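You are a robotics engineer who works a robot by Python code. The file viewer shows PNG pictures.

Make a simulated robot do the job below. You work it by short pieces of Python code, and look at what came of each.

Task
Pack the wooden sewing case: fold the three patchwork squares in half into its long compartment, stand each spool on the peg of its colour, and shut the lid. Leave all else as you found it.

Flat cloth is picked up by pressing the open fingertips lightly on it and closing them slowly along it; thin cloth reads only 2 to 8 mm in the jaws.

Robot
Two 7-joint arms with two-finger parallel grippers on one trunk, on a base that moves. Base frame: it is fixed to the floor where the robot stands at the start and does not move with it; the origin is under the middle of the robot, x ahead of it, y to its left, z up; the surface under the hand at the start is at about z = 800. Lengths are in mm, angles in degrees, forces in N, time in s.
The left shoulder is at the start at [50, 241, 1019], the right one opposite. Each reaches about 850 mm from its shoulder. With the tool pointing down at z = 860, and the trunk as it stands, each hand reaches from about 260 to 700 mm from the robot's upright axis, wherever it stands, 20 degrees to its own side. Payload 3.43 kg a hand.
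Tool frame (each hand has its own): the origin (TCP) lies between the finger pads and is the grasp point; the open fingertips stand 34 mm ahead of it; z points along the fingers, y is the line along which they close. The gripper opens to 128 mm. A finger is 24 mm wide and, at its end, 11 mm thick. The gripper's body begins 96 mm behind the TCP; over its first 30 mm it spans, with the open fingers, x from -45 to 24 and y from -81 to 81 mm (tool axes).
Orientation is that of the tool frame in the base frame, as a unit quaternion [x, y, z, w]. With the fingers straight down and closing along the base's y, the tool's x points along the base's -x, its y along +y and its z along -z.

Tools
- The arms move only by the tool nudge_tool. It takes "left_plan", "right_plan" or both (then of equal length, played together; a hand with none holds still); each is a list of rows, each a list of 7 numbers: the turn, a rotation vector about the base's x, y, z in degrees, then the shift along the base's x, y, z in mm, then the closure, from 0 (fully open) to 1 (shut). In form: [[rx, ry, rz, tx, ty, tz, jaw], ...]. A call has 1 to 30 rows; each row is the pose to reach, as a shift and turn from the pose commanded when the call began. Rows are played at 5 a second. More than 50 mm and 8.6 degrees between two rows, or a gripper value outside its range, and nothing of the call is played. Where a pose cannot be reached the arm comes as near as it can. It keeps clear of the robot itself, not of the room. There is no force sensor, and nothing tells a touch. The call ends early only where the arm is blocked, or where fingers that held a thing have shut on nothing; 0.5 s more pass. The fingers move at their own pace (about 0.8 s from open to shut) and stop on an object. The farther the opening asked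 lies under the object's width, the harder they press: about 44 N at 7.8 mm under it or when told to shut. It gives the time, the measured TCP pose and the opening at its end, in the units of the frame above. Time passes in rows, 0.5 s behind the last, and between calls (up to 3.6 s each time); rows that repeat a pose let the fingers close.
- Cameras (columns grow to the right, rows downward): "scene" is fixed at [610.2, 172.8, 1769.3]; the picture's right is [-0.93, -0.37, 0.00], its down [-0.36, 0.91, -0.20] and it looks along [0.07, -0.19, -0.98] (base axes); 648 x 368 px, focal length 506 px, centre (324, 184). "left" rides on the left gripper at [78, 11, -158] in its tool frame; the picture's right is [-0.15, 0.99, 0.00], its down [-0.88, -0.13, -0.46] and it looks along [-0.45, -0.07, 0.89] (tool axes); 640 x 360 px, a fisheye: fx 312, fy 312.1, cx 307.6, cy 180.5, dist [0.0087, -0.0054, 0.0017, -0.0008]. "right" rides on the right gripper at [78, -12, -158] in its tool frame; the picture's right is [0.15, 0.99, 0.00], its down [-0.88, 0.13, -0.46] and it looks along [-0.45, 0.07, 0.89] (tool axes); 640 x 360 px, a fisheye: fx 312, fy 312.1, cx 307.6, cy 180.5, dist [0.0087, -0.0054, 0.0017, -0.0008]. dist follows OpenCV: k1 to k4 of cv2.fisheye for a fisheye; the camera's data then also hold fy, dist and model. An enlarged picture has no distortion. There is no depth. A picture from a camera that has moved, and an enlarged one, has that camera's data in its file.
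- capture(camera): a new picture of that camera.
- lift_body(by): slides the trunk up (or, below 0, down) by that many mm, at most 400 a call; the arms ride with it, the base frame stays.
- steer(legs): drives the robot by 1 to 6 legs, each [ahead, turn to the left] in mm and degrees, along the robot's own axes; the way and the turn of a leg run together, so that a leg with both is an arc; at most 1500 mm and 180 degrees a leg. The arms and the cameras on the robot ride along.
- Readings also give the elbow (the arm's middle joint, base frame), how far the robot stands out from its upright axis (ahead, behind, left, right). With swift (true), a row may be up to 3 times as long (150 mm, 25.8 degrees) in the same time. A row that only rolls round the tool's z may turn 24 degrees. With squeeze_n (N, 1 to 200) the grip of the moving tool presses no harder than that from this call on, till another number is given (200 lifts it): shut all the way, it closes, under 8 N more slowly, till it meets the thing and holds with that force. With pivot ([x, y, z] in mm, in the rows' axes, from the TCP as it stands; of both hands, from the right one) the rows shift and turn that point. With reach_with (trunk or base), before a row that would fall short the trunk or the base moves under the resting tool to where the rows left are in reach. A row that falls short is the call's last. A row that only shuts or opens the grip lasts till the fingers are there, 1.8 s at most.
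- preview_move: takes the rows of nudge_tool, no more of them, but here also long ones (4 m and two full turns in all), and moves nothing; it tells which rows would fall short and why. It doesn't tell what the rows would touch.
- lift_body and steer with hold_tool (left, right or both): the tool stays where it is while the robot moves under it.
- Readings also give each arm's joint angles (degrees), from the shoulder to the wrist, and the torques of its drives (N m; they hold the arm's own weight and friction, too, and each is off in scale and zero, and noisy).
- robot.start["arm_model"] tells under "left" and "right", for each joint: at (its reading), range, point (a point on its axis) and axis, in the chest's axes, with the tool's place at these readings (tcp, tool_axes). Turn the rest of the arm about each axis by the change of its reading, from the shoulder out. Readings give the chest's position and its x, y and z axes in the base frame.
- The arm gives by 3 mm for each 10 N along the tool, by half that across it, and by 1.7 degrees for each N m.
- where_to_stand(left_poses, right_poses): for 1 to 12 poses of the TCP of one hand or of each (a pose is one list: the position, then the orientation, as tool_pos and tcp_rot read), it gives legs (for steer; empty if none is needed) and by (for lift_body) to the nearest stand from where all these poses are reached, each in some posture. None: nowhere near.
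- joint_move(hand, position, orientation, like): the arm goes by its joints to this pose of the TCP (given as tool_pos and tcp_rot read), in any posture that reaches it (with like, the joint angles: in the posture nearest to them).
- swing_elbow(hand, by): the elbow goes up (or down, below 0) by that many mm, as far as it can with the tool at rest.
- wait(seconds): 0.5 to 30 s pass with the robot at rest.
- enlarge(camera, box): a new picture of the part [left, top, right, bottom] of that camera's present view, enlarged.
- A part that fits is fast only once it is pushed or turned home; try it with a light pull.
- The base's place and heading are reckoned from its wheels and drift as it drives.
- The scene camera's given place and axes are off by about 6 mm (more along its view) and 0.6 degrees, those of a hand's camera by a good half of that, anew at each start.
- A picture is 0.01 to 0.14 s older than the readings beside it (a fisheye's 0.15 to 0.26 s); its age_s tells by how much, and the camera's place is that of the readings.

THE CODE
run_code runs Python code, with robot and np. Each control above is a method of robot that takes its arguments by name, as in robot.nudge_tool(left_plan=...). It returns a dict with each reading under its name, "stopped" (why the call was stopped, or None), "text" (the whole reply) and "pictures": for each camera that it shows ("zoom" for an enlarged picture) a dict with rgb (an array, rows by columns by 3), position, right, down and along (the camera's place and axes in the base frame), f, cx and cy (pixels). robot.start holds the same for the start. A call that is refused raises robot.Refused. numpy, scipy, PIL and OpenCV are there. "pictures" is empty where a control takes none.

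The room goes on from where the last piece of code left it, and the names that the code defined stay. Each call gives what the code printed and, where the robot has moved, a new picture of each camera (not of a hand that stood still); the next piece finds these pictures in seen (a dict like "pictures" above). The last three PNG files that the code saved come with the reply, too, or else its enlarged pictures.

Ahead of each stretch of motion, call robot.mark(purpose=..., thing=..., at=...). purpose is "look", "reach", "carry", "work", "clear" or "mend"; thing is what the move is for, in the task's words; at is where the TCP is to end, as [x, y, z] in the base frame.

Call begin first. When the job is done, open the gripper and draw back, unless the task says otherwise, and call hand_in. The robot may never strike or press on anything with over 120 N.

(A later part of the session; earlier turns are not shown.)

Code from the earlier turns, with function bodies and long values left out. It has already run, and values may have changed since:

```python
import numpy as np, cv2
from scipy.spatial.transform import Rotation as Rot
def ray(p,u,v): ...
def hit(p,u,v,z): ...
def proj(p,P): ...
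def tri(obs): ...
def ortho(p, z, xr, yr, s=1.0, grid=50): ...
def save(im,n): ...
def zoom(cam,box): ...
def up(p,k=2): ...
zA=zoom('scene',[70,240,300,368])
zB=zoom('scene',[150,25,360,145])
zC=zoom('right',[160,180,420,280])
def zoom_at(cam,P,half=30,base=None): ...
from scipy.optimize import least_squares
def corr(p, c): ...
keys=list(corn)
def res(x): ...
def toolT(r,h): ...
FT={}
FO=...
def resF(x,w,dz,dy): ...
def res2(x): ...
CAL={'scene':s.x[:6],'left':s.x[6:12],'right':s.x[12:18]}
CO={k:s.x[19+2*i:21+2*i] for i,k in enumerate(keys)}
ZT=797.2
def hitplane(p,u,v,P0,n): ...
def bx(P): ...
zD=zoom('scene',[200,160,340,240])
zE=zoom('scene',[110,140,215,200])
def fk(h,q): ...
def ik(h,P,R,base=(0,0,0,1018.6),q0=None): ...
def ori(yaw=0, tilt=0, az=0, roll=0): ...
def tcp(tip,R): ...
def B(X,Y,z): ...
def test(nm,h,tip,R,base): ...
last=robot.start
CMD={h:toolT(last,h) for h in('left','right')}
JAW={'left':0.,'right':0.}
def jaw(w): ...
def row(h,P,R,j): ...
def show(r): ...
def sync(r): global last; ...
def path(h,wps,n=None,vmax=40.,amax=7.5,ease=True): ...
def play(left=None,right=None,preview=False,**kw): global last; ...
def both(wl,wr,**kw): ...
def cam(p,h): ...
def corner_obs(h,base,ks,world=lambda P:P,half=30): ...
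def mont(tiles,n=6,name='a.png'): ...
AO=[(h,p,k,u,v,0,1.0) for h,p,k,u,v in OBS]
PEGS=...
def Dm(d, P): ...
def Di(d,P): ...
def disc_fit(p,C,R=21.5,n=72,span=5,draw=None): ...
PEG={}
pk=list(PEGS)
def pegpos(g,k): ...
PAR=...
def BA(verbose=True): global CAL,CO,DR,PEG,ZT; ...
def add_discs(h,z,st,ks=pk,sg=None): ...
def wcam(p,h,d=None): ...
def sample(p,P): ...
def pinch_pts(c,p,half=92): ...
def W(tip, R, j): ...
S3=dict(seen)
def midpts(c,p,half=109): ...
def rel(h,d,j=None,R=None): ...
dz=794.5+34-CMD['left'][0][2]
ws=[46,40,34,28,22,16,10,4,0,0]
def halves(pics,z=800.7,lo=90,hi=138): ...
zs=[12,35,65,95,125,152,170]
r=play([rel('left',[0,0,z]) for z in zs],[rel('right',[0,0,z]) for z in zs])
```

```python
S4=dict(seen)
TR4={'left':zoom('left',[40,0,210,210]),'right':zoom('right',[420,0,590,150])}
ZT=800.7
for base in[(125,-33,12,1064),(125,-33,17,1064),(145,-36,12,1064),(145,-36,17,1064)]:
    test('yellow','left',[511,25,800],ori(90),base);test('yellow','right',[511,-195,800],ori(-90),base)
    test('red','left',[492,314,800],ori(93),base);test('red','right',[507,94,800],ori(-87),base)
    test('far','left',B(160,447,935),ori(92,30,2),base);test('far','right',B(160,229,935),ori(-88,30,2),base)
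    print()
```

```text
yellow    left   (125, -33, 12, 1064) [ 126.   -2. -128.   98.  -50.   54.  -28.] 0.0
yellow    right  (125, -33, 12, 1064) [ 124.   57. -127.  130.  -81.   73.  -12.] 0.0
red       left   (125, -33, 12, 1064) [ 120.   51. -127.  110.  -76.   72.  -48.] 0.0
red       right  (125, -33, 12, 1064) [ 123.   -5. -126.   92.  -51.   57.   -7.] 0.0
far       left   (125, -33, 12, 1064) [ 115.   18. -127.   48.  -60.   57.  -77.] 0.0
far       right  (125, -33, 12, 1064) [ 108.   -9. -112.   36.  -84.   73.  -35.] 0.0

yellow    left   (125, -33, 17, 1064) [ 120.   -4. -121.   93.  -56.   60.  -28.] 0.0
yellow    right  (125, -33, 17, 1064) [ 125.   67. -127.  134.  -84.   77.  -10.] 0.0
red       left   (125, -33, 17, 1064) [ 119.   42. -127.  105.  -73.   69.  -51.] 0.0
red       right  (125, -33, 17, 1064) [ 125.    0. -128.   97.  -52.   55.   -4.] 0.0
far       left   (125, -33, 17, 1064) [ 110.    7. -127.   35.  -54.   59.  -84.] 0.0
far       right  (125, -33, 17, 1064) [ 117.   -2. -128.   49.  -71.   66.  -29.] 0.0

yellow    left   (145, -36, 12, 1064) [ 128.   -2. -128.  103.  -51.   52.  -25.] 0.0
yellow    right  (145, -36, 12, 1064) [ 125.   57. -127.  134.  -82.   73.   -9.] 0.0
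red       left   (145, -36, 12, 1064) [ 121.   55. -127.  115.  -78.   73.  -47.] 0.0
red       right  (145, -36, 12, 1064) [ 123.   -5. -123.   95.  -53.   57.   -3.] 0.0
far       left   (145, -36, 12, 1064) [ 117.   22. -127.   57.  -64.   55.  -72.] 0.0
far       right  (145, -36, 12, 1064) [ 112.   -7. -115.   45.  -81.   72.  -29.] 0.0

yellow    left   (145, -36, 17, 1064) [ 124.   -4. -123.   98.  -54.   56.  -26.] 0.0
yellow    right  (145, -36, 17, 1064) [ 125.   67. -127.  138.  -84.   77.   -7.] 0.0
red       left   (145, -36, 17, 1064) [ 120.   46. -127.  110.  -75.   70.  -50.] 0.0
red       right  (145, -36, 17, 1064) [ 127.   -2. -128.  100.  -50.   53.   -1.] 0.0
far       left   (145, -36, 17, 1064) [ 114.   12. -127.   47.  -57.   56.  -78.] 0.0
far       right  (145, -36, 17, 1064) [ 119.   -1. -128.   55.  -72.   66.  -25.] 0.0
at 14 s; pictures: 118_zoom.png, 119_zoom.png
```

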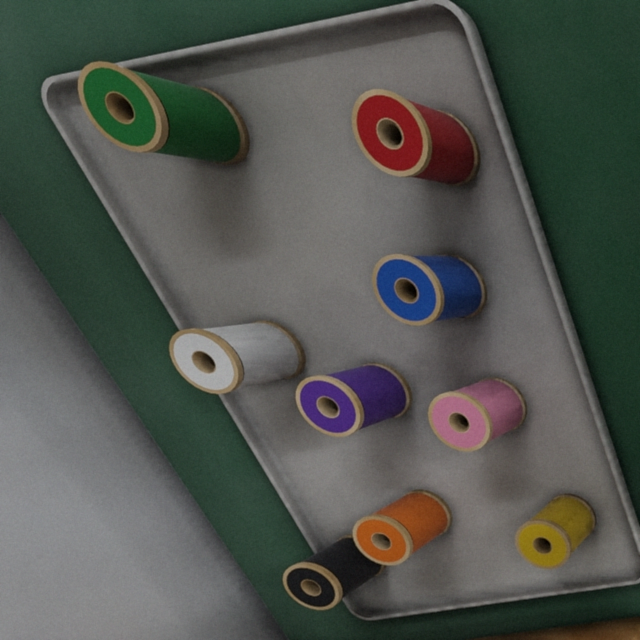

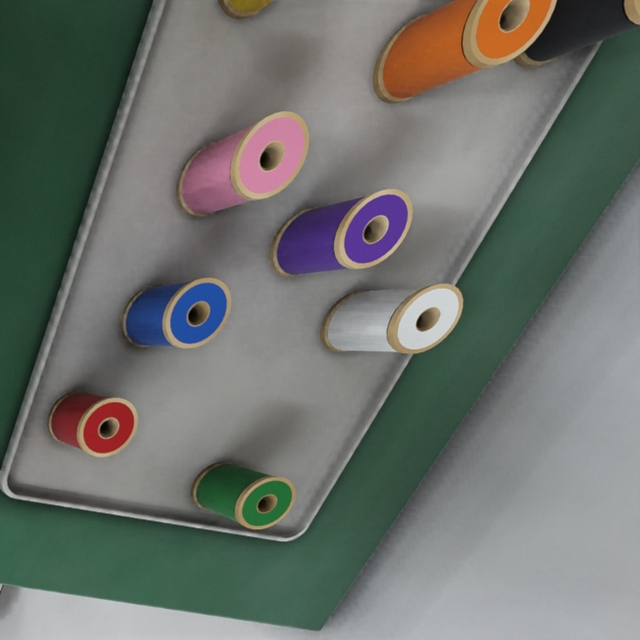

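```python
holes={'left':dict(green=(120,106),red=(390,133),blue=(406,290),white=(203,362),purple=(328,406),pink=(458,421),orange=(381,541),yellow=(542,544),black=(311,588)),
'right':dict(orange=(514,14),pink=(272,156),purple=(376,229),blue=(198,313),white=(428,319),red=(108,427),green=(266,503))}
SP={}
for k in holes['left']:
    if k in holes['right']: print(k,tri([(wcam(TR4[h],h),*holes[h][k]) for h in holes]))
    SP[k]=hit(wcam(TR4['left'],'left'),*holes['left'][k],847)
print(SP)
robot.mark(purpose='carry',thing='striped patchwork square',at=[690,-30,1047])
r=robot.lift_body(by=45);r=robot.steer(legs=[[20,45]]);sync(r);show(r)
```

```text
green (array([ 793.77, -434.49,  857.94]), array([0.2, 0.2]))
red (array([ 688.48, -413.15,  858.09]), array([0.2, 0.2]))
blue (array([ 708.49, -355.52,  856.84]), array([0.3, 0.3]))
white (array([ 822.51, -336.31,  854.07]), array([0.2, 0.2]))
purple (array([ 771.09, -309.19,  856.17]), array([0.5, 0.5]))
pink (array([ 708.19, -294.68,  857.83]), array([0.5, 0.5]))
orange (array([ 781.36, -233.63,  852.52]), array([0.4, 0.4]))
{'green': array([ 803.65, -437.63,  847.  ]), 'red': array([ 694.67, -415.58,  847.  ]), 'blue': array([ 714.53, -355.84,  847.  ]), 'white': array([ 829.4, -336.1,  847. ]), 'purple': array([ 778.16, -308.17,  847.  ]), 'pink': array([ 714.63, -292.94,  847.  ]), 'orange': array([ 785.67, -231.76,  847.  ]), 'yellow': array([ 694.66, -219.16,  847.  ]), 'black': array([ 840.98, -207.17,  847.  ])}
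left [ 583.2   80.  1046.9] tip [ 583.2   79.9 1012.9] z [-0. -0. -1.] w 1.8 q [136.8, -1.0, -119.7, 68.3, -35.9, 86.9, -4.7]
right [ 745.3  -66.3 1047.1] tip [ 745.5  -66.3 1013.1] z [ 0.  0. -1.] w 1.8 q [126.4, 20.5, -120.0, 55.5, -54.0, 97.4, -92.0]
t 17.6 base [142.1, -33.4, 17.5] chest [145.5, -35.5, 1064.2] stopped None
at 18 s; pictures: scene, right, left
```

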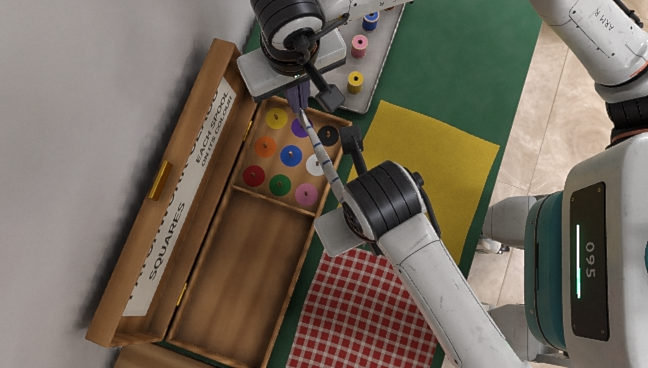

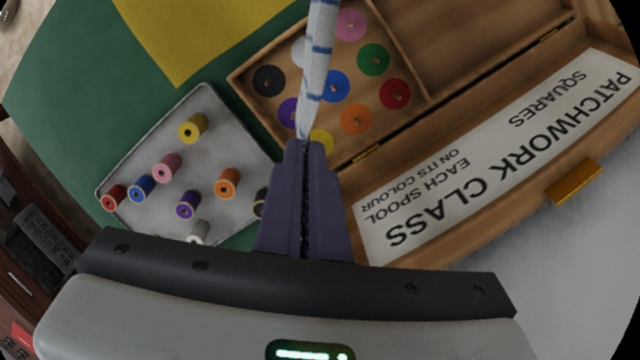

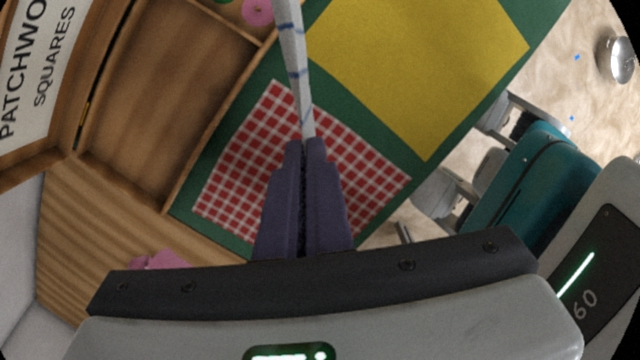

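```python
S5=dict(seen)
P5=zoom('right',[235,0,425,165]);T5=zoom('right',[90,100,280,255]);TB5=zoom('right',[530,140,620,220]);L5=zoom('left',[60,0,330,230])
save(np.hstack([P5['rgb'],T5['rgb']]),'a.png');save(np.hstack([TB5['rgb'],L5['rgb']]),'b.png')
ZC={};tiles=[]
for h,k,uv in[('left','rFR',(274,79)),('left','rNR',(412,180)),('left','rFL',(191,210)),('left','yNL',(425,162)),('left','yNR',(530,45)),('right','yFR',(178,87))]:
    z=zoom(h,[uv[0]-25,uv[1]-25,uv[0]+25,uv[1]+25]);P=hit(S5[h],*uv,ZT);u,v=proj(z,P)[0];u0,v0=int(u),int(v)
    z['off']=(u0-50,v0-50);ZC[h,k]=z
    t=cv2.resize(np.ascontiguousarray(z['rgb'])[v0-50:v0+50,u0-50:u0+50],None,fx=2,fy=2,interpolation=cv2.INTER_CUBIC);tiles.append(t)
mont(tiles,6,'c.png')
```

```text
at 19 s; pictures: a.png, b.png, c.png
```

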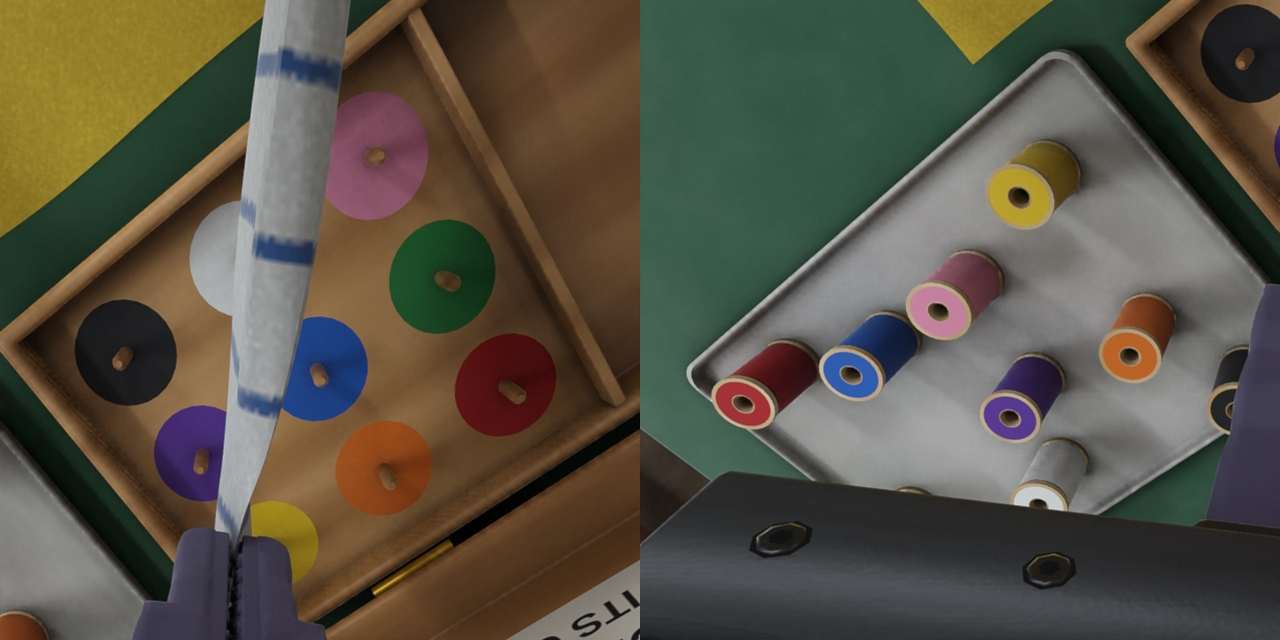

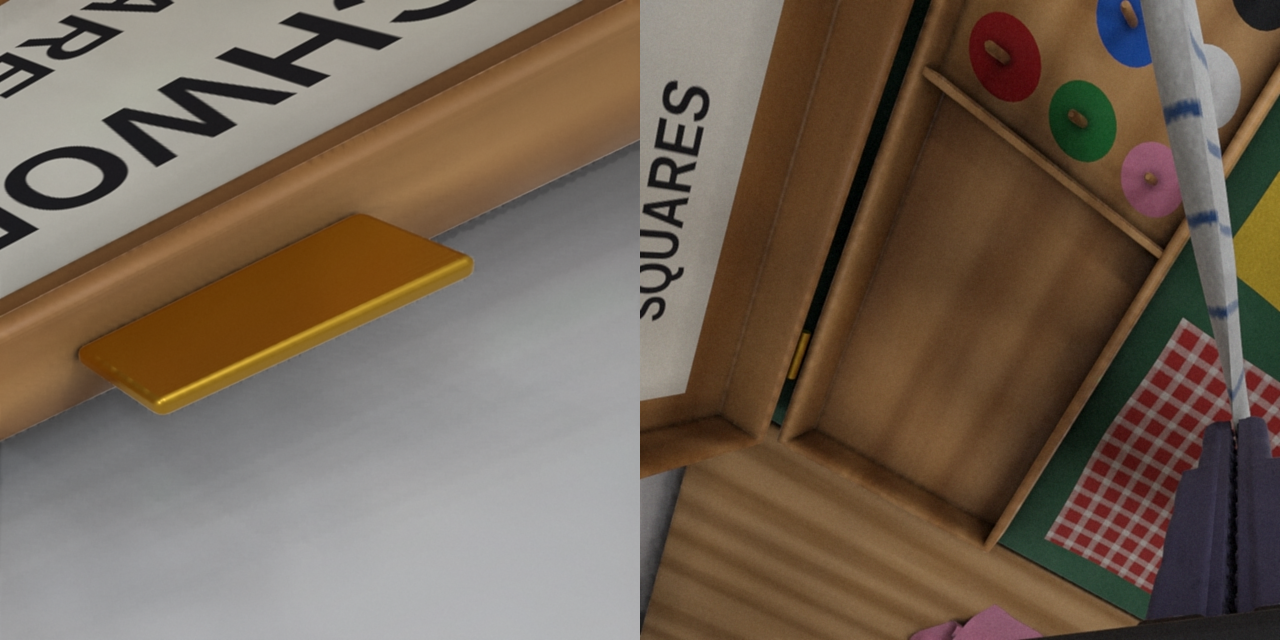

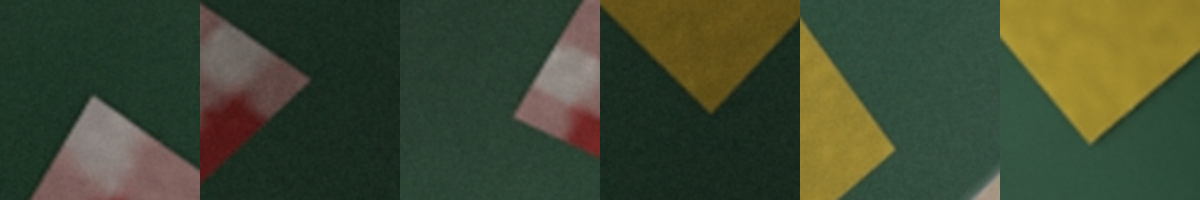

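```python
for i,((h,k),(u,v)) in enumerate(zip(ZC,[(93,96),(311,79),(514,117),(712,114),(896,151),(1090,146)])):
    z=ZC[h,k];AO.append((h,z,k,(u-200*i)/2+z['off'][0],v/2+z['off'][1],2,2.0))
for h in holes:
    for k,(u,v) in holes[h].items(): AO.append((h,TR4[h],'S'+k,u,v,1,1.0))
for k,(u,v) in dict(yellow=(378,197),pink=(298,311),blue=(210,376),red=(103,403),purple=(370,418),orange=(489,355)).items(): AO.append(('right',T5,'S'+k,u,v,2,1.0))
for k,(u,v) in dict(black=(822,198),orange=(1014,191),yellow=(1267,328)).items(): AO.append(('scene',zB,'S'+k,u/2,v/2,0,.7))
zsp=zoom('scene',[265,0,405,100]);save(up(zsp),'a.png')
PAR['sp']=np.array([SP[k][:2] for k in pk]).ravel();PAR['zs']=np.array([848.]);PAR['drift']=np.r_[PAR['drift'],0,0,0];PAR['fs']=np.zeros(3)
POSE={}
def BA(verbose=True):
    global CAL,ZT,CO,DR,PEG,SP,ZSP
    hs=['scene','left','right'];ob=list(AO)
    for h,sg,sx,u,v in FO: ob.append((h,FT[h,sg],('F',sg,sx),u,v,0,2.5))
    pid=[];Rs=[];O=[];D=[];SG=[]
    for h,p,k,u,v,st,sg in ob:
        key=(h,tuple(np.round(p['position'],1)))
        if h!='scene' and not isinstance(k,tuple): POSE.setdefault(key,np.zeros(6));pid.append(list(POSE).index(key))
        else: pid.append(-1)
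        R=np.stack([p['right'],p['down'],p['along']],1);U,_,Vt=np.linalg.svd(R);Rs.append(U@Vt);O.append(p['position'])
        d=np.linalg.solve(R,ray(p,u,v));D.append(d/np.linalg.norm(d));SG.append(max(sg/p['f']*(D[-1][2]**1.5 if 'model' not in p else 1),2.5e-4))
    Rs,O,D,SG,pid=map(np.array,(Rs,O,D,SG,pid));hi=np.array([hs.index(o[0]) for o in ob]);st=np.array([0 if o[0]=='scene' else o[5] for o in ob])
    E1=np.cross(D,[0,1,0]);E1/=np.linalg.norm(E1,axis=1)[:,None];E2=np.cross(D,E1)
    PAR['pose']=np.array(list(POSE.values())).ravel()
    names=list(PAR);ix=np.r_[0,np.cumsum([len(PAR[n]) for n in names])]
    def un(x): return {n:x[ix[i]:ix[i+1]] for i,n in enumerate(names)}
    T0={h:toolT(robot.start,h) for h in hs[1:]};T0={h:(p,R.as_matrix()) for h,(p,R) in T0.items()}
    def f(x):
        a=un(x);c=a['cal'].reshape(3,6);pt={k:pegpos(a['grid'],k) for k in pk}
        for i,k in enumerate(keys): pt[k]=[*a['co'][2*i:2*i+2],a['zt'][0]]
        for i,k in enumerate(pk): pt['S'+k]=[*a['sp'][2*i:2*i+2],a['zs'][0]]
        w,dz,dy=a['fing']
        P=np.array([T0[o[0]][0]+T0[o[0]][1]@[o[2][2]*w,o[2][1]*(64.05+dy),34+dz] if isinstance(o[2],tuple) else pt[o[2]] for o in ob],float)
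        d=np.r_[0,0,0,a['drift']].reshape(-1,3)[st];cs,sn=np.cos(np.radians(d[:,2])),np.sin(np.radians(d[:,2]))
        X=P[:,0]-600-d[:,0];Y=P[:,1]-d[:,1];P=np.c_[cs*X+sn*Y+600,-sn*X+cs*Y,P[:,2]]
        e=np.r_[a['pose'],np.zeros(6)].reshape(-1,6)[pid];cc=c[hi]+e
        V=np.einsum('nji,nj->ni',Rs,P-O)-cc[:,3:];V=Rot.from_rotvec(-np.radians(cc[:,:3])).apply(V);V[:,:2]*=(1+a['fs'][hi]/100)[:,None];V/=np.linalg.norm(V,axis=1)[:,None]
        r=np.c_[(V*E1).sum(1),(V*E2).sum(1)]/SG[:,None]
        return np.r_[r.ravel(),c[0]/[.4,.4,.4,4,4,8],(c[1:]/[.25,.25,.25,2.2,2.2,2.2]).ravel(),a['drift']/30,(a['pose'].reshape(-1,6)/[.06,.06,.06,.5,.5,.5]).ravel(),dz/1.5,dy/1.,(a['zt']-800.7)/.8,a['fs']/FS]
    s=least_squares(f,np.concatenate([PAR[n] for n in names]),loss='soft_l1',f_scale=2,x_scale='jac')
    PAR.update(un(s.x));sd=un(np.sqrt(np.diag(np.linalg.pinv(s.jac.T@s.jac))))
    for i,k in enumerate(POSE): POSE[k]=PAR['pose'][6*i:6*i+6]
    c=PAR['cal'];CAL={'scene':c[:6],'left':c[6:12],'right':c[12:]};ZT=PAR['zt'][0];CO={k:PAR['co'][2*i:2*i+2] for i,k in enumerate(keys)}
    DR=PAR['drift'][-3:];PEG={k:pegpos(PAR['grid'],k) for k in PEGS};ZSP=PAR['zs'][0];SP={k:np.r_[PAR['sp'][2*i:2*i+2],ZSP] for i,k in enumerate(pk)}
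    if verbose:
        for n in('cal','zt','zs','fing','grid','drift','fs'):print(n,PAR[n],'+-',sd[n])
        e=s.fun[:2*len(ob)].reshape(-1,2);print('cost',s.cost,'rms',np.sqrt((e**2).mean()),[(ob[i][0],ob[i][2],ob[i][5],np.round(e[i],1)) for i in range(len(ob)) if abs(e[i]).max()>2.5])
        if verbose>1:
            for k,v in POSE.items(): print(k[0],np.array(k[1]),v)
FS=.001;BA(2)
add_discs('right',P5,2,['black','pink','green','red','orange','blue']);add_discs('left',L5,2,['red','green','pink']);BA(2)
```

```text
cal [-0.17  0.2  -0.21 -1.27  3.45  5.86  0.12 -0.12  0.39  1.09 -0.16 -4.15 -0.04 -0.08 -0.2   3.42 -1.07 -7.61] +- [0.12 0.11 0.08 2.02 2.1  1.76 0.08 0.06 0.06 0.27 0.61 1.05 0.07 0.06 0.06 0.28 0.59 1.08]
zt [799.11] +- [1.06]
zs [846.87] +- [1.29]
fing [11.69 -2.    0.6 ] +- [0.1  1.14 0.26]
grid [757.   -32.18 819.05   2.22   1.01] +- [0.83 0.68 1.15 0.1  0.  ]
drift [ 1.35  6.01  0.83  3.72 -1.9  -0.38] +- [0.76 0.77 0.06 0.9  0.81 0.08]
fs [ 0.  0. -0.] +- [0. 0. 0.]
cost 44.44254931948104 rms 0.39453029683914104 []
right [ 353.2 -103.  1265.7] [ 0.02 -0.02 -0.02 -0.35 -0.09  0.16]
left [ 320.6  200.4 1250.4] [ 0.04 -0.01  0.02  0.28 -0.13  0.06]
right [ 386.8 -293.3 1266. ] [-0.01 -0.06  0.04 -1.57  0.23 -0.12]
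left [ 505.1  -12.6 1250.5] [ 0.02 -0.    0.02 -0.08 -0.08  0.42]
left [ 504.6 -348.4 1005.6] [ 0.01 -0.02 -0.   -0.31 -0.16 -0.4 ]
right [ 506.5 -411.5 1004.4] [ 0.05  0.03 -0.01  0.38 -0.95 -1.83]
left [ 633.8   20.1 1206.3] [-0.05 -0.   -0.   -0.01  0.37 -0.01]
right [ 679.9  -22.7 1205.8] [-0.03 -0.01 -0.   -0.1   0.36 -0.02]
left [ 505.4 -347.9 1161.1] [-0.04  0.01 -0.01  0.01  0.48  0.23]
right [ 507.7 -410.8 1160.3] [-0.02 -0.03 -0.04 -0.43  0.09  0.18]
right black [0.1  0.59 0.  ] 21.44 1.0
right pink [0.37 0.71 0.  ] 21.61 0.81
right green [0.39 0.62 0.  ] 21.5 1.0
right red [0.46 0.53 0.  ] 21.54 1.0
right orange [0.39 0.46 0.  ] 21.58 1.0
right blue [0.32 0.56 0.  ] 21.58 0.72
left red [ 0.31 -0.81  0.  ] 21.51 1.0
left green [ 0.21 -0.77  0.  ] 21.45 1.0
left pink [ 0.25 -0.72  0.  ] 21.62 0.79
cal [-0.18  0.19 -0.22 -1.21  3.33  5.79  0.13 -0.11  0.39  1.04 -0.12 -4.16 -0.05 -0.06 -0.22  3.35 -1.13 -7.52] +- [0.11 0.11 0.08 1.99 2.05 1.73 0.07 0.06 0.06 0.26 0.59 1.04 0.07 0.06 0.06 0.27 0.58 1.06]
zt [799.14] +- [1.04]
zs [846.76] +- [1.28]
fing [11.69 -1.95  0.6 ] +- [0.09 1.12 0.25]
grid [757.04 -32.08 819.08   2.23   1.01] +- [0.82 0.67 1.12 0.09 0.  ]
drift [ 1.43  6.06  0.83  3.52 -1.85 -0.32] +- [0.75 0.77 0.06 0.87 0.77 0.07]
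fs [ 0.  0. -0.] +- [0. 0. 0.]
cost 46.017229881017926 rms 0.3909518311571725 []
right [ 353.2 -103.  1265.7] [ 0.02 -0.03 -0.02 -0.35 -0.05  0.09]
left [ 320.6  200.4 1250.4] [ 0.04 -0.    0.01  0.28 -0.1   0.01]
right [ 386.8 -293.3 1266. ] [-0.01 -0.06  0.05 -1.6   0.24 -0.15]
left [ 505.1  -12.6 1250.5] [ 0.02 -0.    0.02 -0.1  -0.06  0.4 ]
left [ 504.6 -348.4 1005.6] [ 0.01 -0.02 -0.01 -0.31 -0.14 -0.39]
right [ 506.5 -411.5 1004.4] [ 0.05  0.03 -0.01  0.41 -0.96 -1.91]
left [ 633.8   20.1 1206.3] [-0.04 -0.02  0.01 -0.24  0.41 -0.08]
right [ 679.9  -22.7 1205.8] [-0.02 -0.02 -0.03 -0.32  0.17  0.17]
left [ 505.4 -347.9 1161.1] [-0.04  0.02 -0.01  0.04  0.48  0.27]
right [ 507.7 -410.8 1160.3] [-0.02 -0.03 -0.03 -0.42  0.11  0.2 ]
at 19 s; pictures: a.png
```

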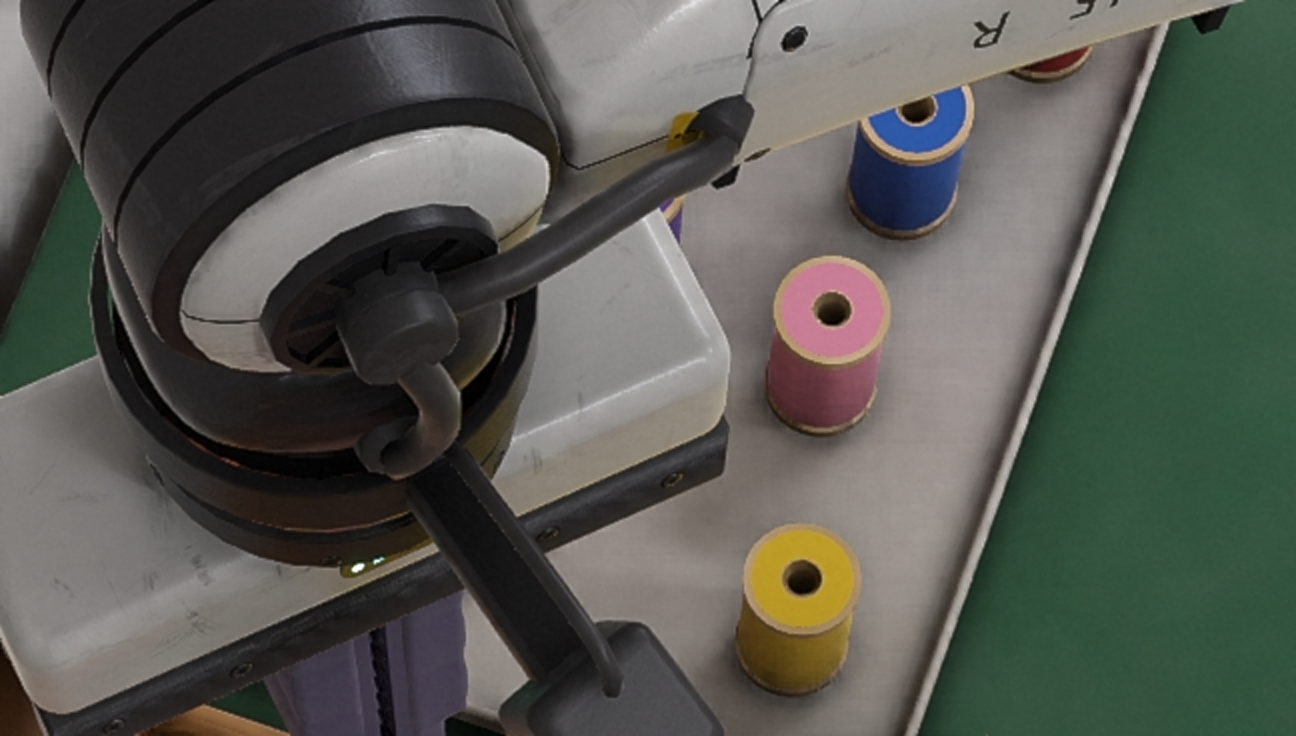

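```python
import inspect
sA=cam(zA,'scene');sB=cam(zB,'scene');sD=cam(zD,'scene');l5=wcam(L5,'left');rC=cam(zC,'right')
NRt=tri([(sB,1245/2,597/2),(rC,529/2,601/2)]);print('NR',NRt)
print('FL',tri([(sA,538/2,586/2),(l5,780-640,440)]))
print('floor far left',tri([(sA,597/2,565/2),(l5,818-640,428)]))
print('floor far right',tri([(sD,312/2,277/2),(l5,947-640,97)]))
ZR=835
NR=hit(sB,1245/2,597/2,ZR);FR=hit(sB,711/2,415/2,ZR);FL=hit(sA,538/2,586/2,ZR);ey=(FL-FR);ey/=np.linalg.norm(ey);ex=np.array([ey[1],-ey[0],0]);BY=np.degrees(np.arctan2(ex[1],ex[0]))
print(NR,BY,bx(FL),bx(hit(l5,988-640,549,ZR)),bx(hit(l5,926-640,75,ZR-2)),bx(PEG['blue']))
tb=wcam(TB5,'right');sE=cam(zE,'scene')
print('tab',[ (bx(t[0]),t[1]) for t in [tri([(tb,158,403),(sE,705/2,260/2)]),tri([(tb,470,258),(sE,515/2,712/2)]),tri([(tb,80,352),(sE,777/2,305/2)])]])
```

```text
NR (array([ 671.02, -133.29,  836.38]), array([0., 0.]))
FL (array([832.79, 365.96, 828.88]), array([0.1, 0.1]))
floor far left (array([824.25, 358.35, 802.5 ]), array([0.3, 0.3]))
floor far right (array([834.11,  70.89, 808.95]), array([2.1, 2.1]))
[ 671.1  -133.72  835.  ] 2.1828567518753537 [178.97 492.02 835.  ] [  0.83 486.03 835.  ] [171.35 194.12 833.  ] [ 89.75  98.3  819.08]
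tab [(array([ 225.98,  217.12, 1040.71]), array([0.3, 0.3])), (array([ 225.27,  275.3 , 1041.1 ]), array([0.3, 0.3])), (array([ 222.83,  216.8 , 1021.54]), array([0.1, 0.1]))]
at 19 s; pictures: none, as the robot has not moved
```

```python
def pair(C,yaw,tilt,j,half=109):
    a=np.radians(yaw);ay=np.array([-np.sin(a),np.cos(a),0]);C=np.array(C,float)
    return W(C+half*ay,ori(90+yaw,tilt,yaw),j),W(C-half*ay,ori(-90+yaw,tilt,yaw),j)
def pair_now():
    t=[Dm(DR,CMD[h][0]+CMD[h][1].apply([0,0,34])) for h in('left','right')];d=t[0]-t[1]
    z=CMD['left'][1].apply([0,0,1]);yaw=np.degrees(np.arctan2(-d[0],d[1]))
    return (t[0]+t[1])/2,yaw,np.degrees(np.arctan2(z@[np.cos(np.radians(yaw)),np.sin(np.radians(yaw)),0],-z[2]))
from scipy.interpolate import PchipInterpolator
def pair_path(wps,n,j,ease=True,T=None):
    C,y,t=pair_now();V=np.array([[*C,y,t]]+[[*w[0],w[1],w[2]] for w in wps])
    if T is None: T=np.r_[0,np.cumsum(np.linalg.norm(np.diff(V,axis=0)*[1,1,1,2,2],axis=1))]
    w=np.ones(n)
    if ease: w[0]=.4;w[1]=.75;w[-1]=.35;w[-2]=.7
    U=PchipInterpolator(T,V)(np.cumsum(w)/w.sum()*T[-1]);pp=[pair(u[:3],u[3],u[4],j) for u in U]
    return [p[0] for p in pp],[p[1] for p in pp]
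YC=338.5
print(pair_now())
pl,pr=pair_path([(B(85,265,990),20,12),(B(156,YC,962),BY,25)],12,1.)
print(play(pl,pr,preview=True))
robot.mark(purpose='carry',thing='striped patchwork square',at=((pl[-1][0]+pr[-1][0])/2).tolist())
r=play(pl,pr)
save(up(zoom('scene',[130,170,370,368])),'a.png')
```

```text
(array([ 667.87,    4.61, 1013.  ]), np.float64(47.654377467300385), np.float64(-0.10668241376616042))
every row is in reach
left err [0.1 0.3 0.3] 0.26
right err [0.1 0.  0.4] 0.44
left [790.3 322.1 993.1] tip [804.7 322.8 962.3] z [ 0.42  0.02 -0.91] w 1.8 q [112.0, 7.9, -119.4, 33.1, -59.6, 69.9, -83.5]
right [799.9 104.  993.2] tip [814.4 104.8 962.5] z [ 0.43  0.02 -0.9 ] w 1.8 q [120.2, -2.6, -127.3, 47.1, -63.1, 71.8, -33.6]
t 21.6 base [142.2, -33.4, 17.5] chest [145.6, -35.4, 1063.3] stopped None
at 22 s; pictures: scene, right, left, a.png
```

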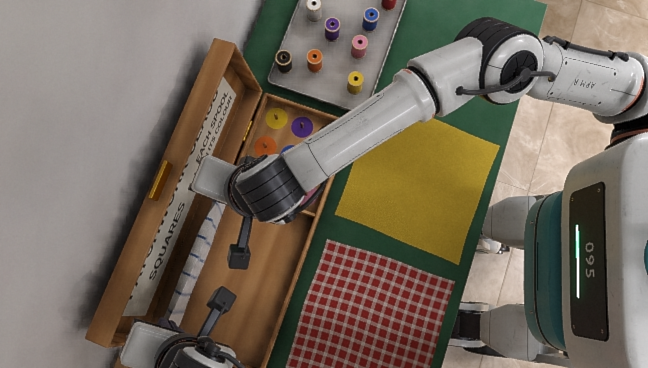

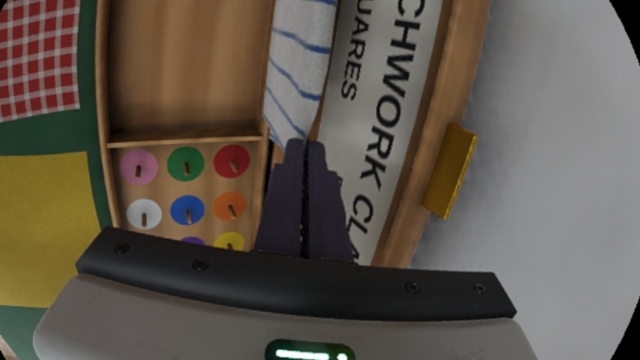

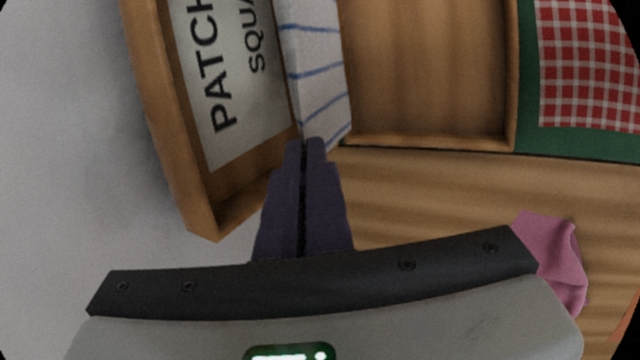

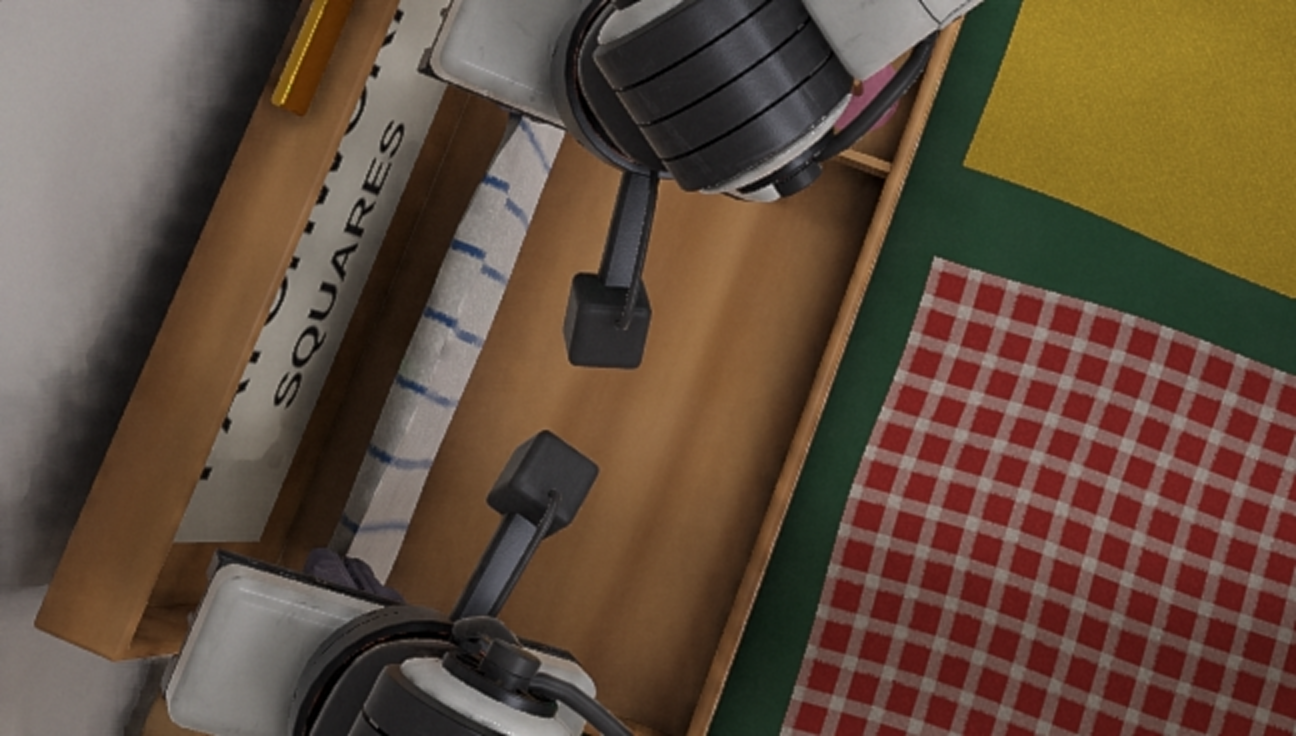

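```python
S6=dict(seen)
zl=zoom('left',[260,40,400,180]);zr=zoom('right',[220,40,360,180]);save(np.hstack([zl['rgb'],zr['rgb']]),'a.png')
for z in(843,850,857): print(z,bx(hit(wcam(S6['left'],'left'),351,128,z)),bx(hit(wcam(S6['left'],'left'),343,50,z)),bx(hit(wcam(S6['right'],'right'),262,115,z)),bx(hit(wcam(S6['right'],'right'),272,20,z)))
print(bx(hit(wcam(S6['left'],'left'),505,136,835)),bx(hit(wcam(S6['right'],'right'),110,142,833)))
```

```text
843 [165.42 469.67 843.  ] [163.79 388.85 843.  ] [164.86 222.49 843.  ] [162.89 319.72 843.  ]
850 [162.93 467.23 850.  ] [161.33 388.35 850.  ] [162.46 224.58 850.  ] [160.53 319.51 850.  ]
857 [160.43 464.8  857.  ] [158.88 387.86 857.  ] [160.05 226.67 857.  ] [158.18 319.3  857.  ]
[  8.23 474.93 835.  ] [  8.47 196.17 833.  ]
at 22 s; pictures: a.png
```

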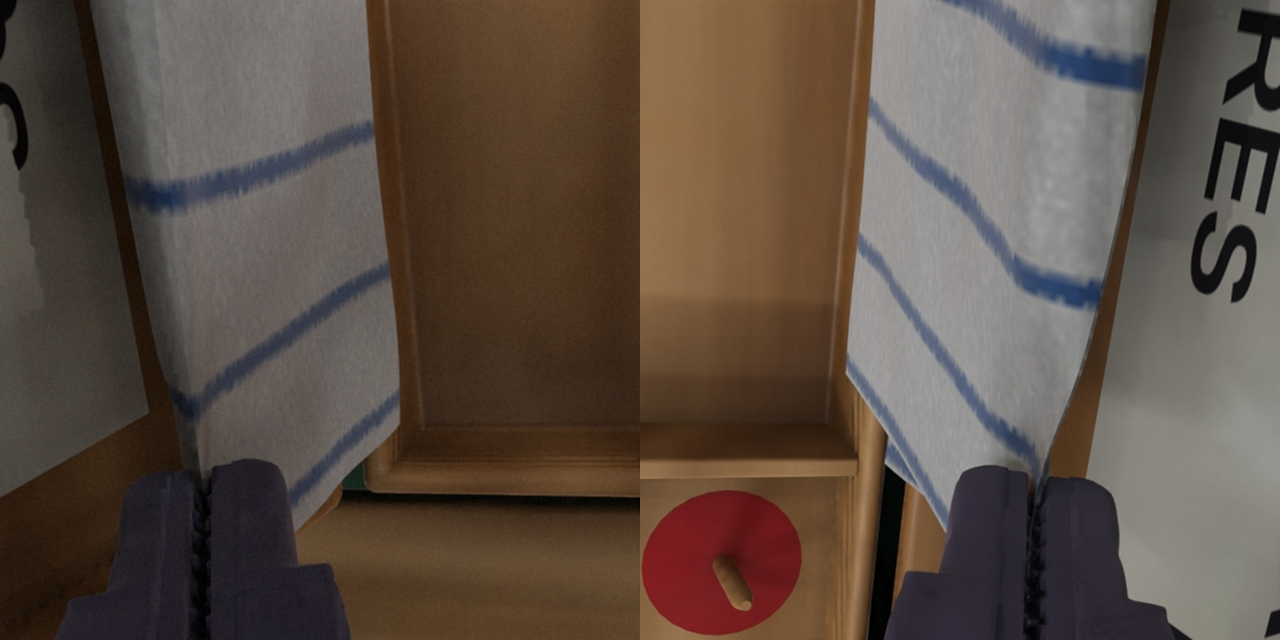

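```python
YC=333
def lay(YC,dz=0,n=14):
    return pair_path([(B(152,YC,935+dz),BY,25),(B(143,YC,921+dz),BY,25),(B(128,YC,908+dz),BY,24),(B(96,YC,876+dz),BY,22),(B(62,YC,838+dz),BY,18),(B(41,YC,817+dz),BY,15)],n,1.)
pl,pr=lay(YC)
print(play(pl,pr,preview=True))
robot.mark(purpose='work',thing='striped patchwork square',at=((pl[-1][0]+pr[-1][0])/2).tolist())
r=play(pl,pr)
save(np.hstack([zoom('left',[80,0,480,260])['rgb'],zoom('right',[140,0,540,260])['rgb']]),'a.png')
```

```text
every row is in reach
left err [-0.3  0.9 -0.3] 0.16
right err [0.1 0.5 0.2] 0.43
left [680.9 312.4 849.5] tip [689.6 312.8 816.6] z [ 0.26  0.01 -0.97] w 1.8 q [112.7, 24.4, -126.8, 74.8, -68.8, 58.1, -62.9]
right [690.8  94.2 850. ] tip [699.7  94.8 817.2] z [ 0.26  0.02 -0.96] w 1.8 q [115.4, 5.0, -125.4, 78.1, -71.8, 62.7, -10.9]
t 25.2 base [142.2, -33.4, 17.5] chest [145.6, -35.3, 1063.5] stopped None
at 25 s; pictures: scene, right, left, a.png
```

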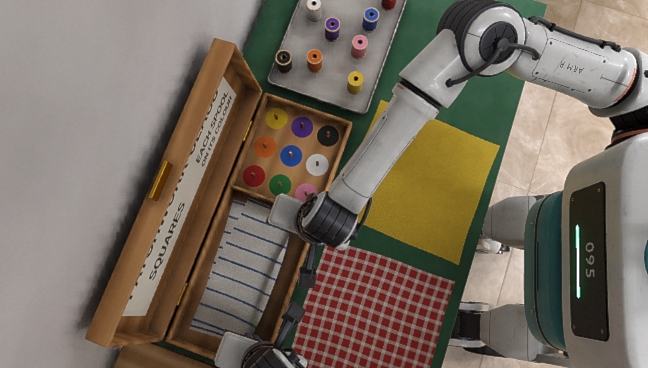

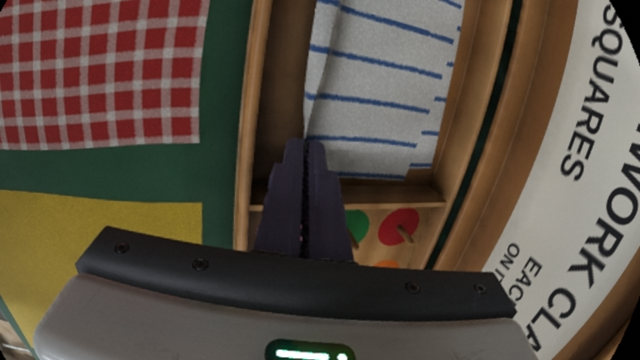

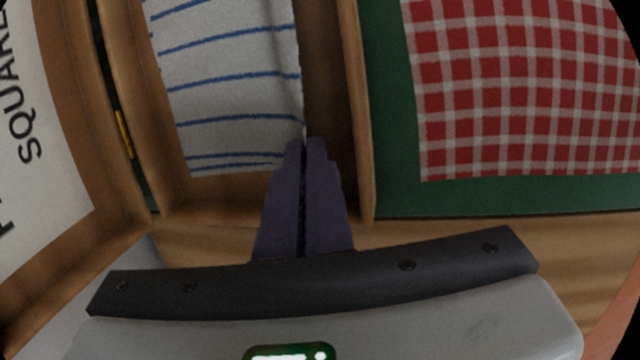

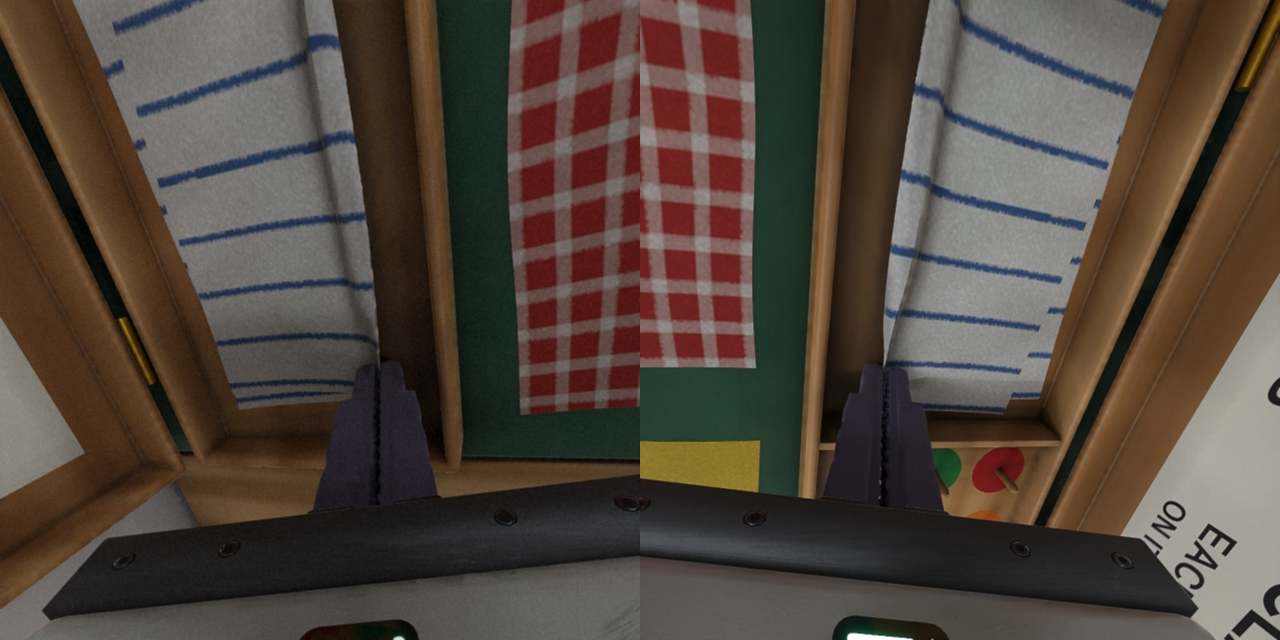

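```python
def release(dz=0):
    seq=[(B(41,YC,817+dz),15,14),(B(41,YC,818+dz),15,14),(B(40,YC,824+dz),15,14),(B(37,YC,838+dz),15,14),(B(30,YC,860+dz),13,16),(B(15,YC-5,885+dz),10,24)]
    pp=[pair(C,BY,t,jaw(w)) for C,t,w in seq];return [p[0] for p in pp],[p[1] for p in pp]
pl,pr=release()
robot.mark(purpose='clear',thing='striped patchwork square',at=((pl[-1][0]+pr[-1][0])/2).tolist())
r=play(pl,pr)
save(np.hstack([zoom('left',[80,0,480,260])['rgb'],zoom('right',[140,0,540,260])['rgb']]),'a.png')
```

```text
left err [0.  0.1 0.1] 0.19
right err [0.1 0.  0.2] 0.14
left [658.3 305.6 918.6] tip [664.1 305.9 885.1] z [ 0.17  0.01 -0.98] w 23.7 q [118.7, 24.5, -123.1, 73.5, -63.1, 70.9, -65.3]
right [667.9  87.7 918.7] tip [673.9  88.  885.2] z [ 0.18  0.01 -0.98] w 23.7 q [121.1, 7.3, -120.4, 77.3, -63.0, 72.2, -15.8]
t 27.7 base [142.2, -33.4, 17.5] chest [145.5, -35.3, 1064.6] stopped None
at 28 s; pictures: scene, right, left, a.png
```

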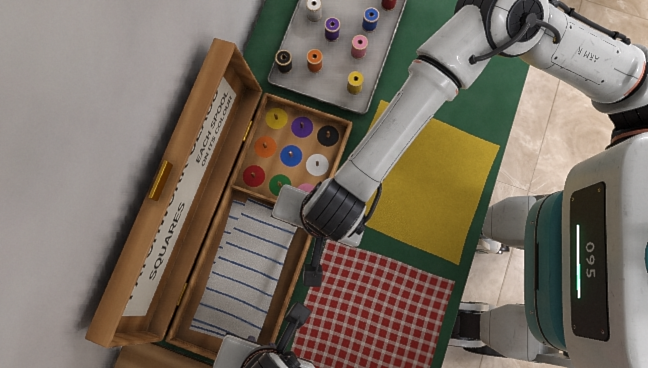

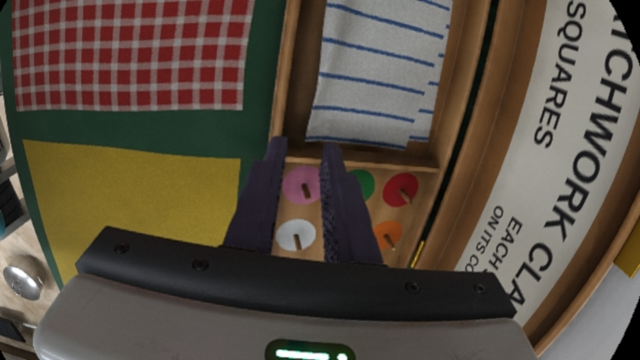

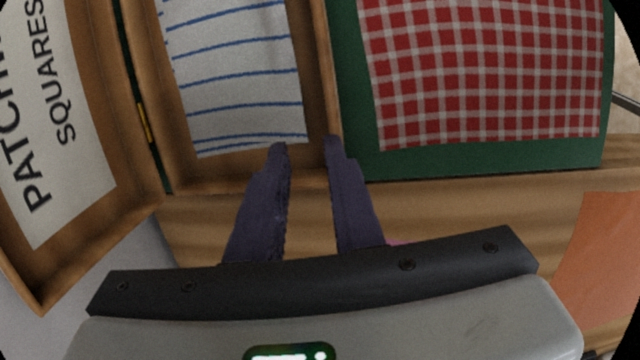

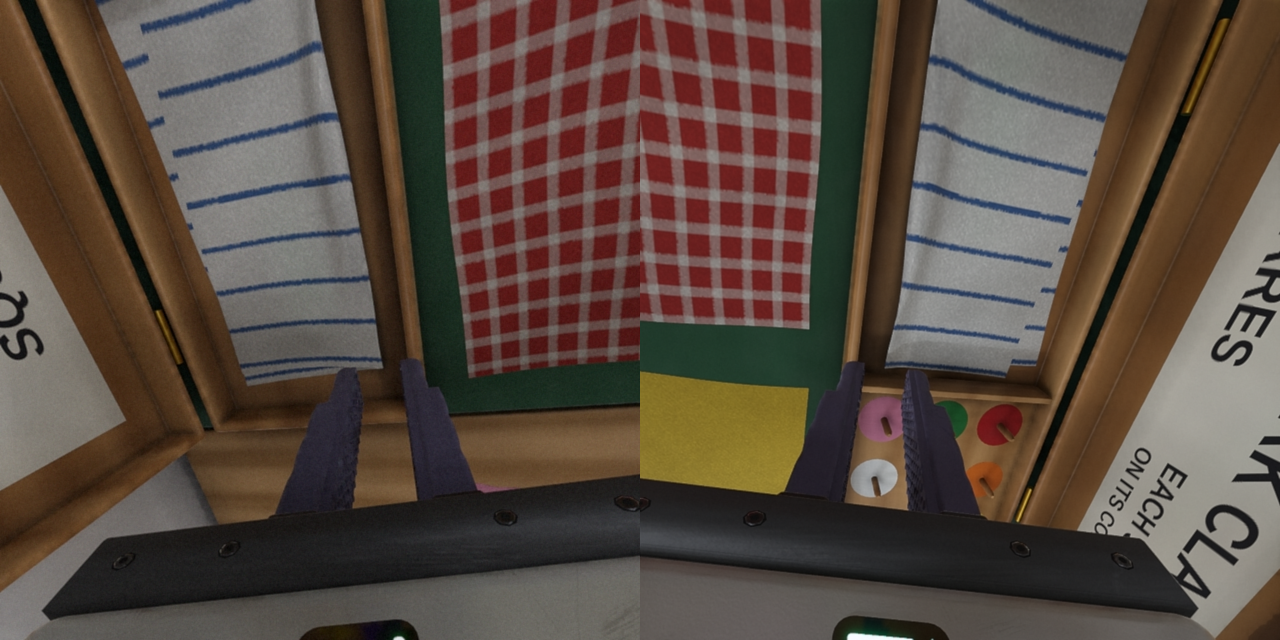

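```python
S7=dict(seen)
def edges_at(h,pics,P,ax,z=800.2):
    q=wcam(pics[h],h);e=[]
    for s in(-1,1):
        t=np.arange(112,138,.25);f=sample(q,np.r_[P[:2],z]+s*t[:,None]*ax);g=f[:,0]-f[:,1]*.9
        g=np.minimum(g,g[-8:].mean()+24);i=np.where(g>g[-8:].mean()+12)[0];e.append(t[i[-1]])
    return e
def plan_pinch(c,pics):
    NL,FL_,NR_,FR_=[np.r_[CO[c+k],ZT] for k in('NL','FL','NR','FR')]
    C=(NL+FL_+NR_+FR_)/4;ax=(FL_-NL+FR_-NR_);ax/=np.linalg.norm(ax);ay=np.array([-ax[1],ax[0],0])
    for h,sg in(('left',1),('right',-1)):
        try: print(h,edges_at(h,pics,C+sg*109*ay,ax))
        except Exception as e: print(h,'not seen')
    return C,np.degrees(np.arctan2(ax[1],ax[0])),ax,ay
C,yaw,ax,ay=plan_pinch('r',S7);print(C,yaw)
q=wcam(S7['left'],'left');im=ortho(q,800.2,(340,700),(40,400),2)
for sg in(1,-1):P=C+sg*109*ay;cv2.circle(im,(int((400-P[1])*2),int((700-P[0])*2)),5,(255,0,255),2)
im2=ortho(wcam(S7['right'],'right'),800.2,(340,700),(40,400),2)
for sg in(1,-1):P=C+sg*109*ay;cv2.circle(im2,(int((400-P[1])*2),int((700-P[0])*2)),5,(255,0,255),2)
save(np.hstack([im,im2]),'a.png')
```

```text
left [np.float64(128.5), np.float64(126.0)]
right [np.float64(126.25), np.float64(127.25)]
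[500.07 206.76 799.14] 3.4281675528995965
at 28 s; pictures: a.png
```

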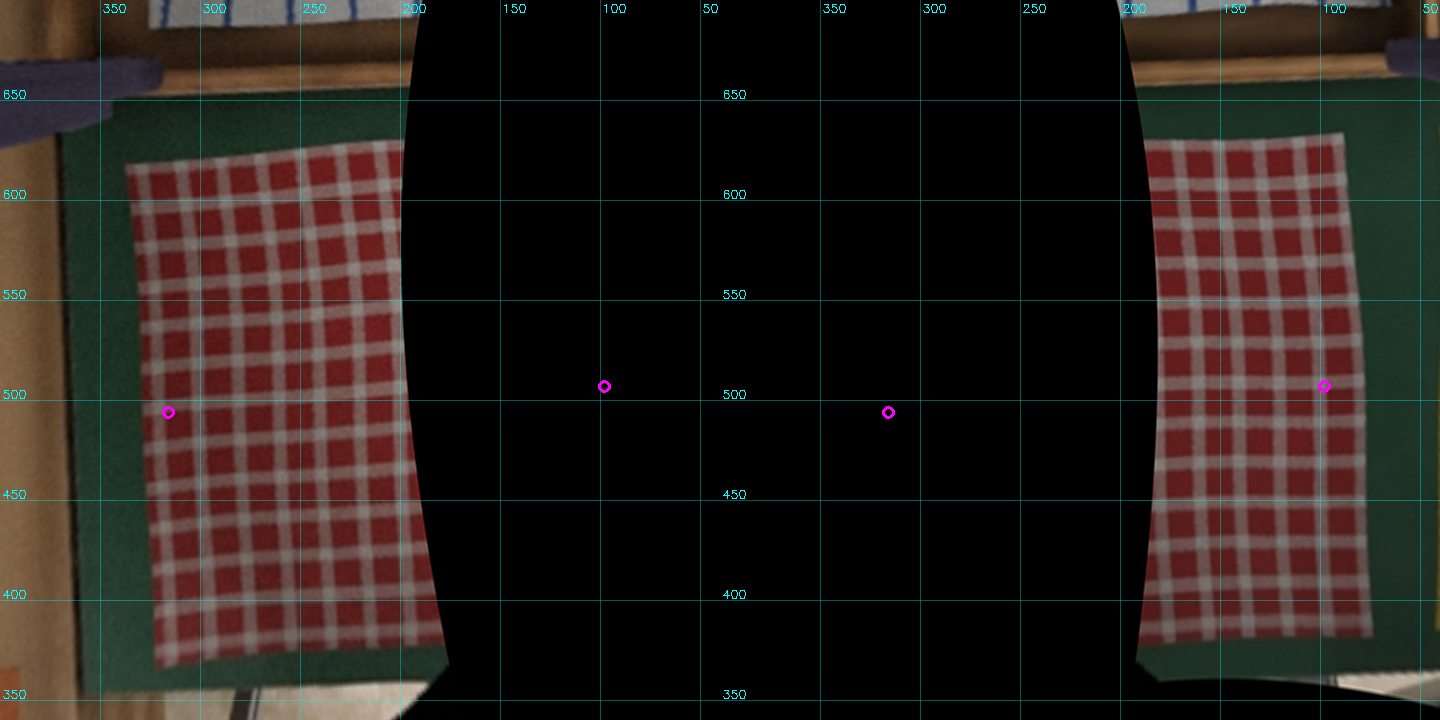

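```python
Cr=C-3.5*ay-.5*ax;yr=yaw
def to_cloth(C,yaw,via,n,w0=42,zc=797.3):
    pl,pr=pair_path(via+[(np.r_[C[:2],832],yaw,0),(np.r_[C[:2],808],yaw,0)],n,jaw(w0))
    for z in(801,zc):
        a,b=pair(np.r_[C[:2],z],yaw,0,jaw(w0));pl.append(a);pr.append(b)
    return pl,pr
def pinch(w0=42):
    ws=list(np.arange(w0-4,0,-5.))+[0,0]
    r=play([rel('left',[0,0,0],jaw(w)) for w in ws],[rel('right',[0,0,0],jaw(w)) for w in ws]);return r
pl,pr=to_cloth(Cr,yr,[(np.r_[Cr[:2]+[45,2],875],yr,3)],8)
t=play(pl,pr,preview=True);print(t)
if t.startswith('every'):
    robot.mark(purpose='reach',thing='checked patchwork square',at=((pl[-1][0]+pr[-1][0])/2).tolist())
    r=play(pl,pr)
```

```text
every row is in reach
left err [-0.4  0.5  3.5] 0.22
right err [-0.4  0.7  3.7] 0.16
left [487.6 313.8 834.8] tip [487.6 313.8 800.8] z [ 0.  0. -1.] w 41.7 q [118.3, 46.8, -124.8, 110.4, -76.2, 71.5, -48.2]
right [501.8  96.4 835. ] tip [501.8  96.5 801. ] z [-0.  0. -1.] w 41.7 q [119.7, 3.3, -119.8, 100.7, -61.9, 60.4, 5.5]
t 29.9 base [142.2, -33.3, 17.5] chest [144.7, -35.8, 1064.6] stopped None
at 30 s; pictures: scene, right, left
```

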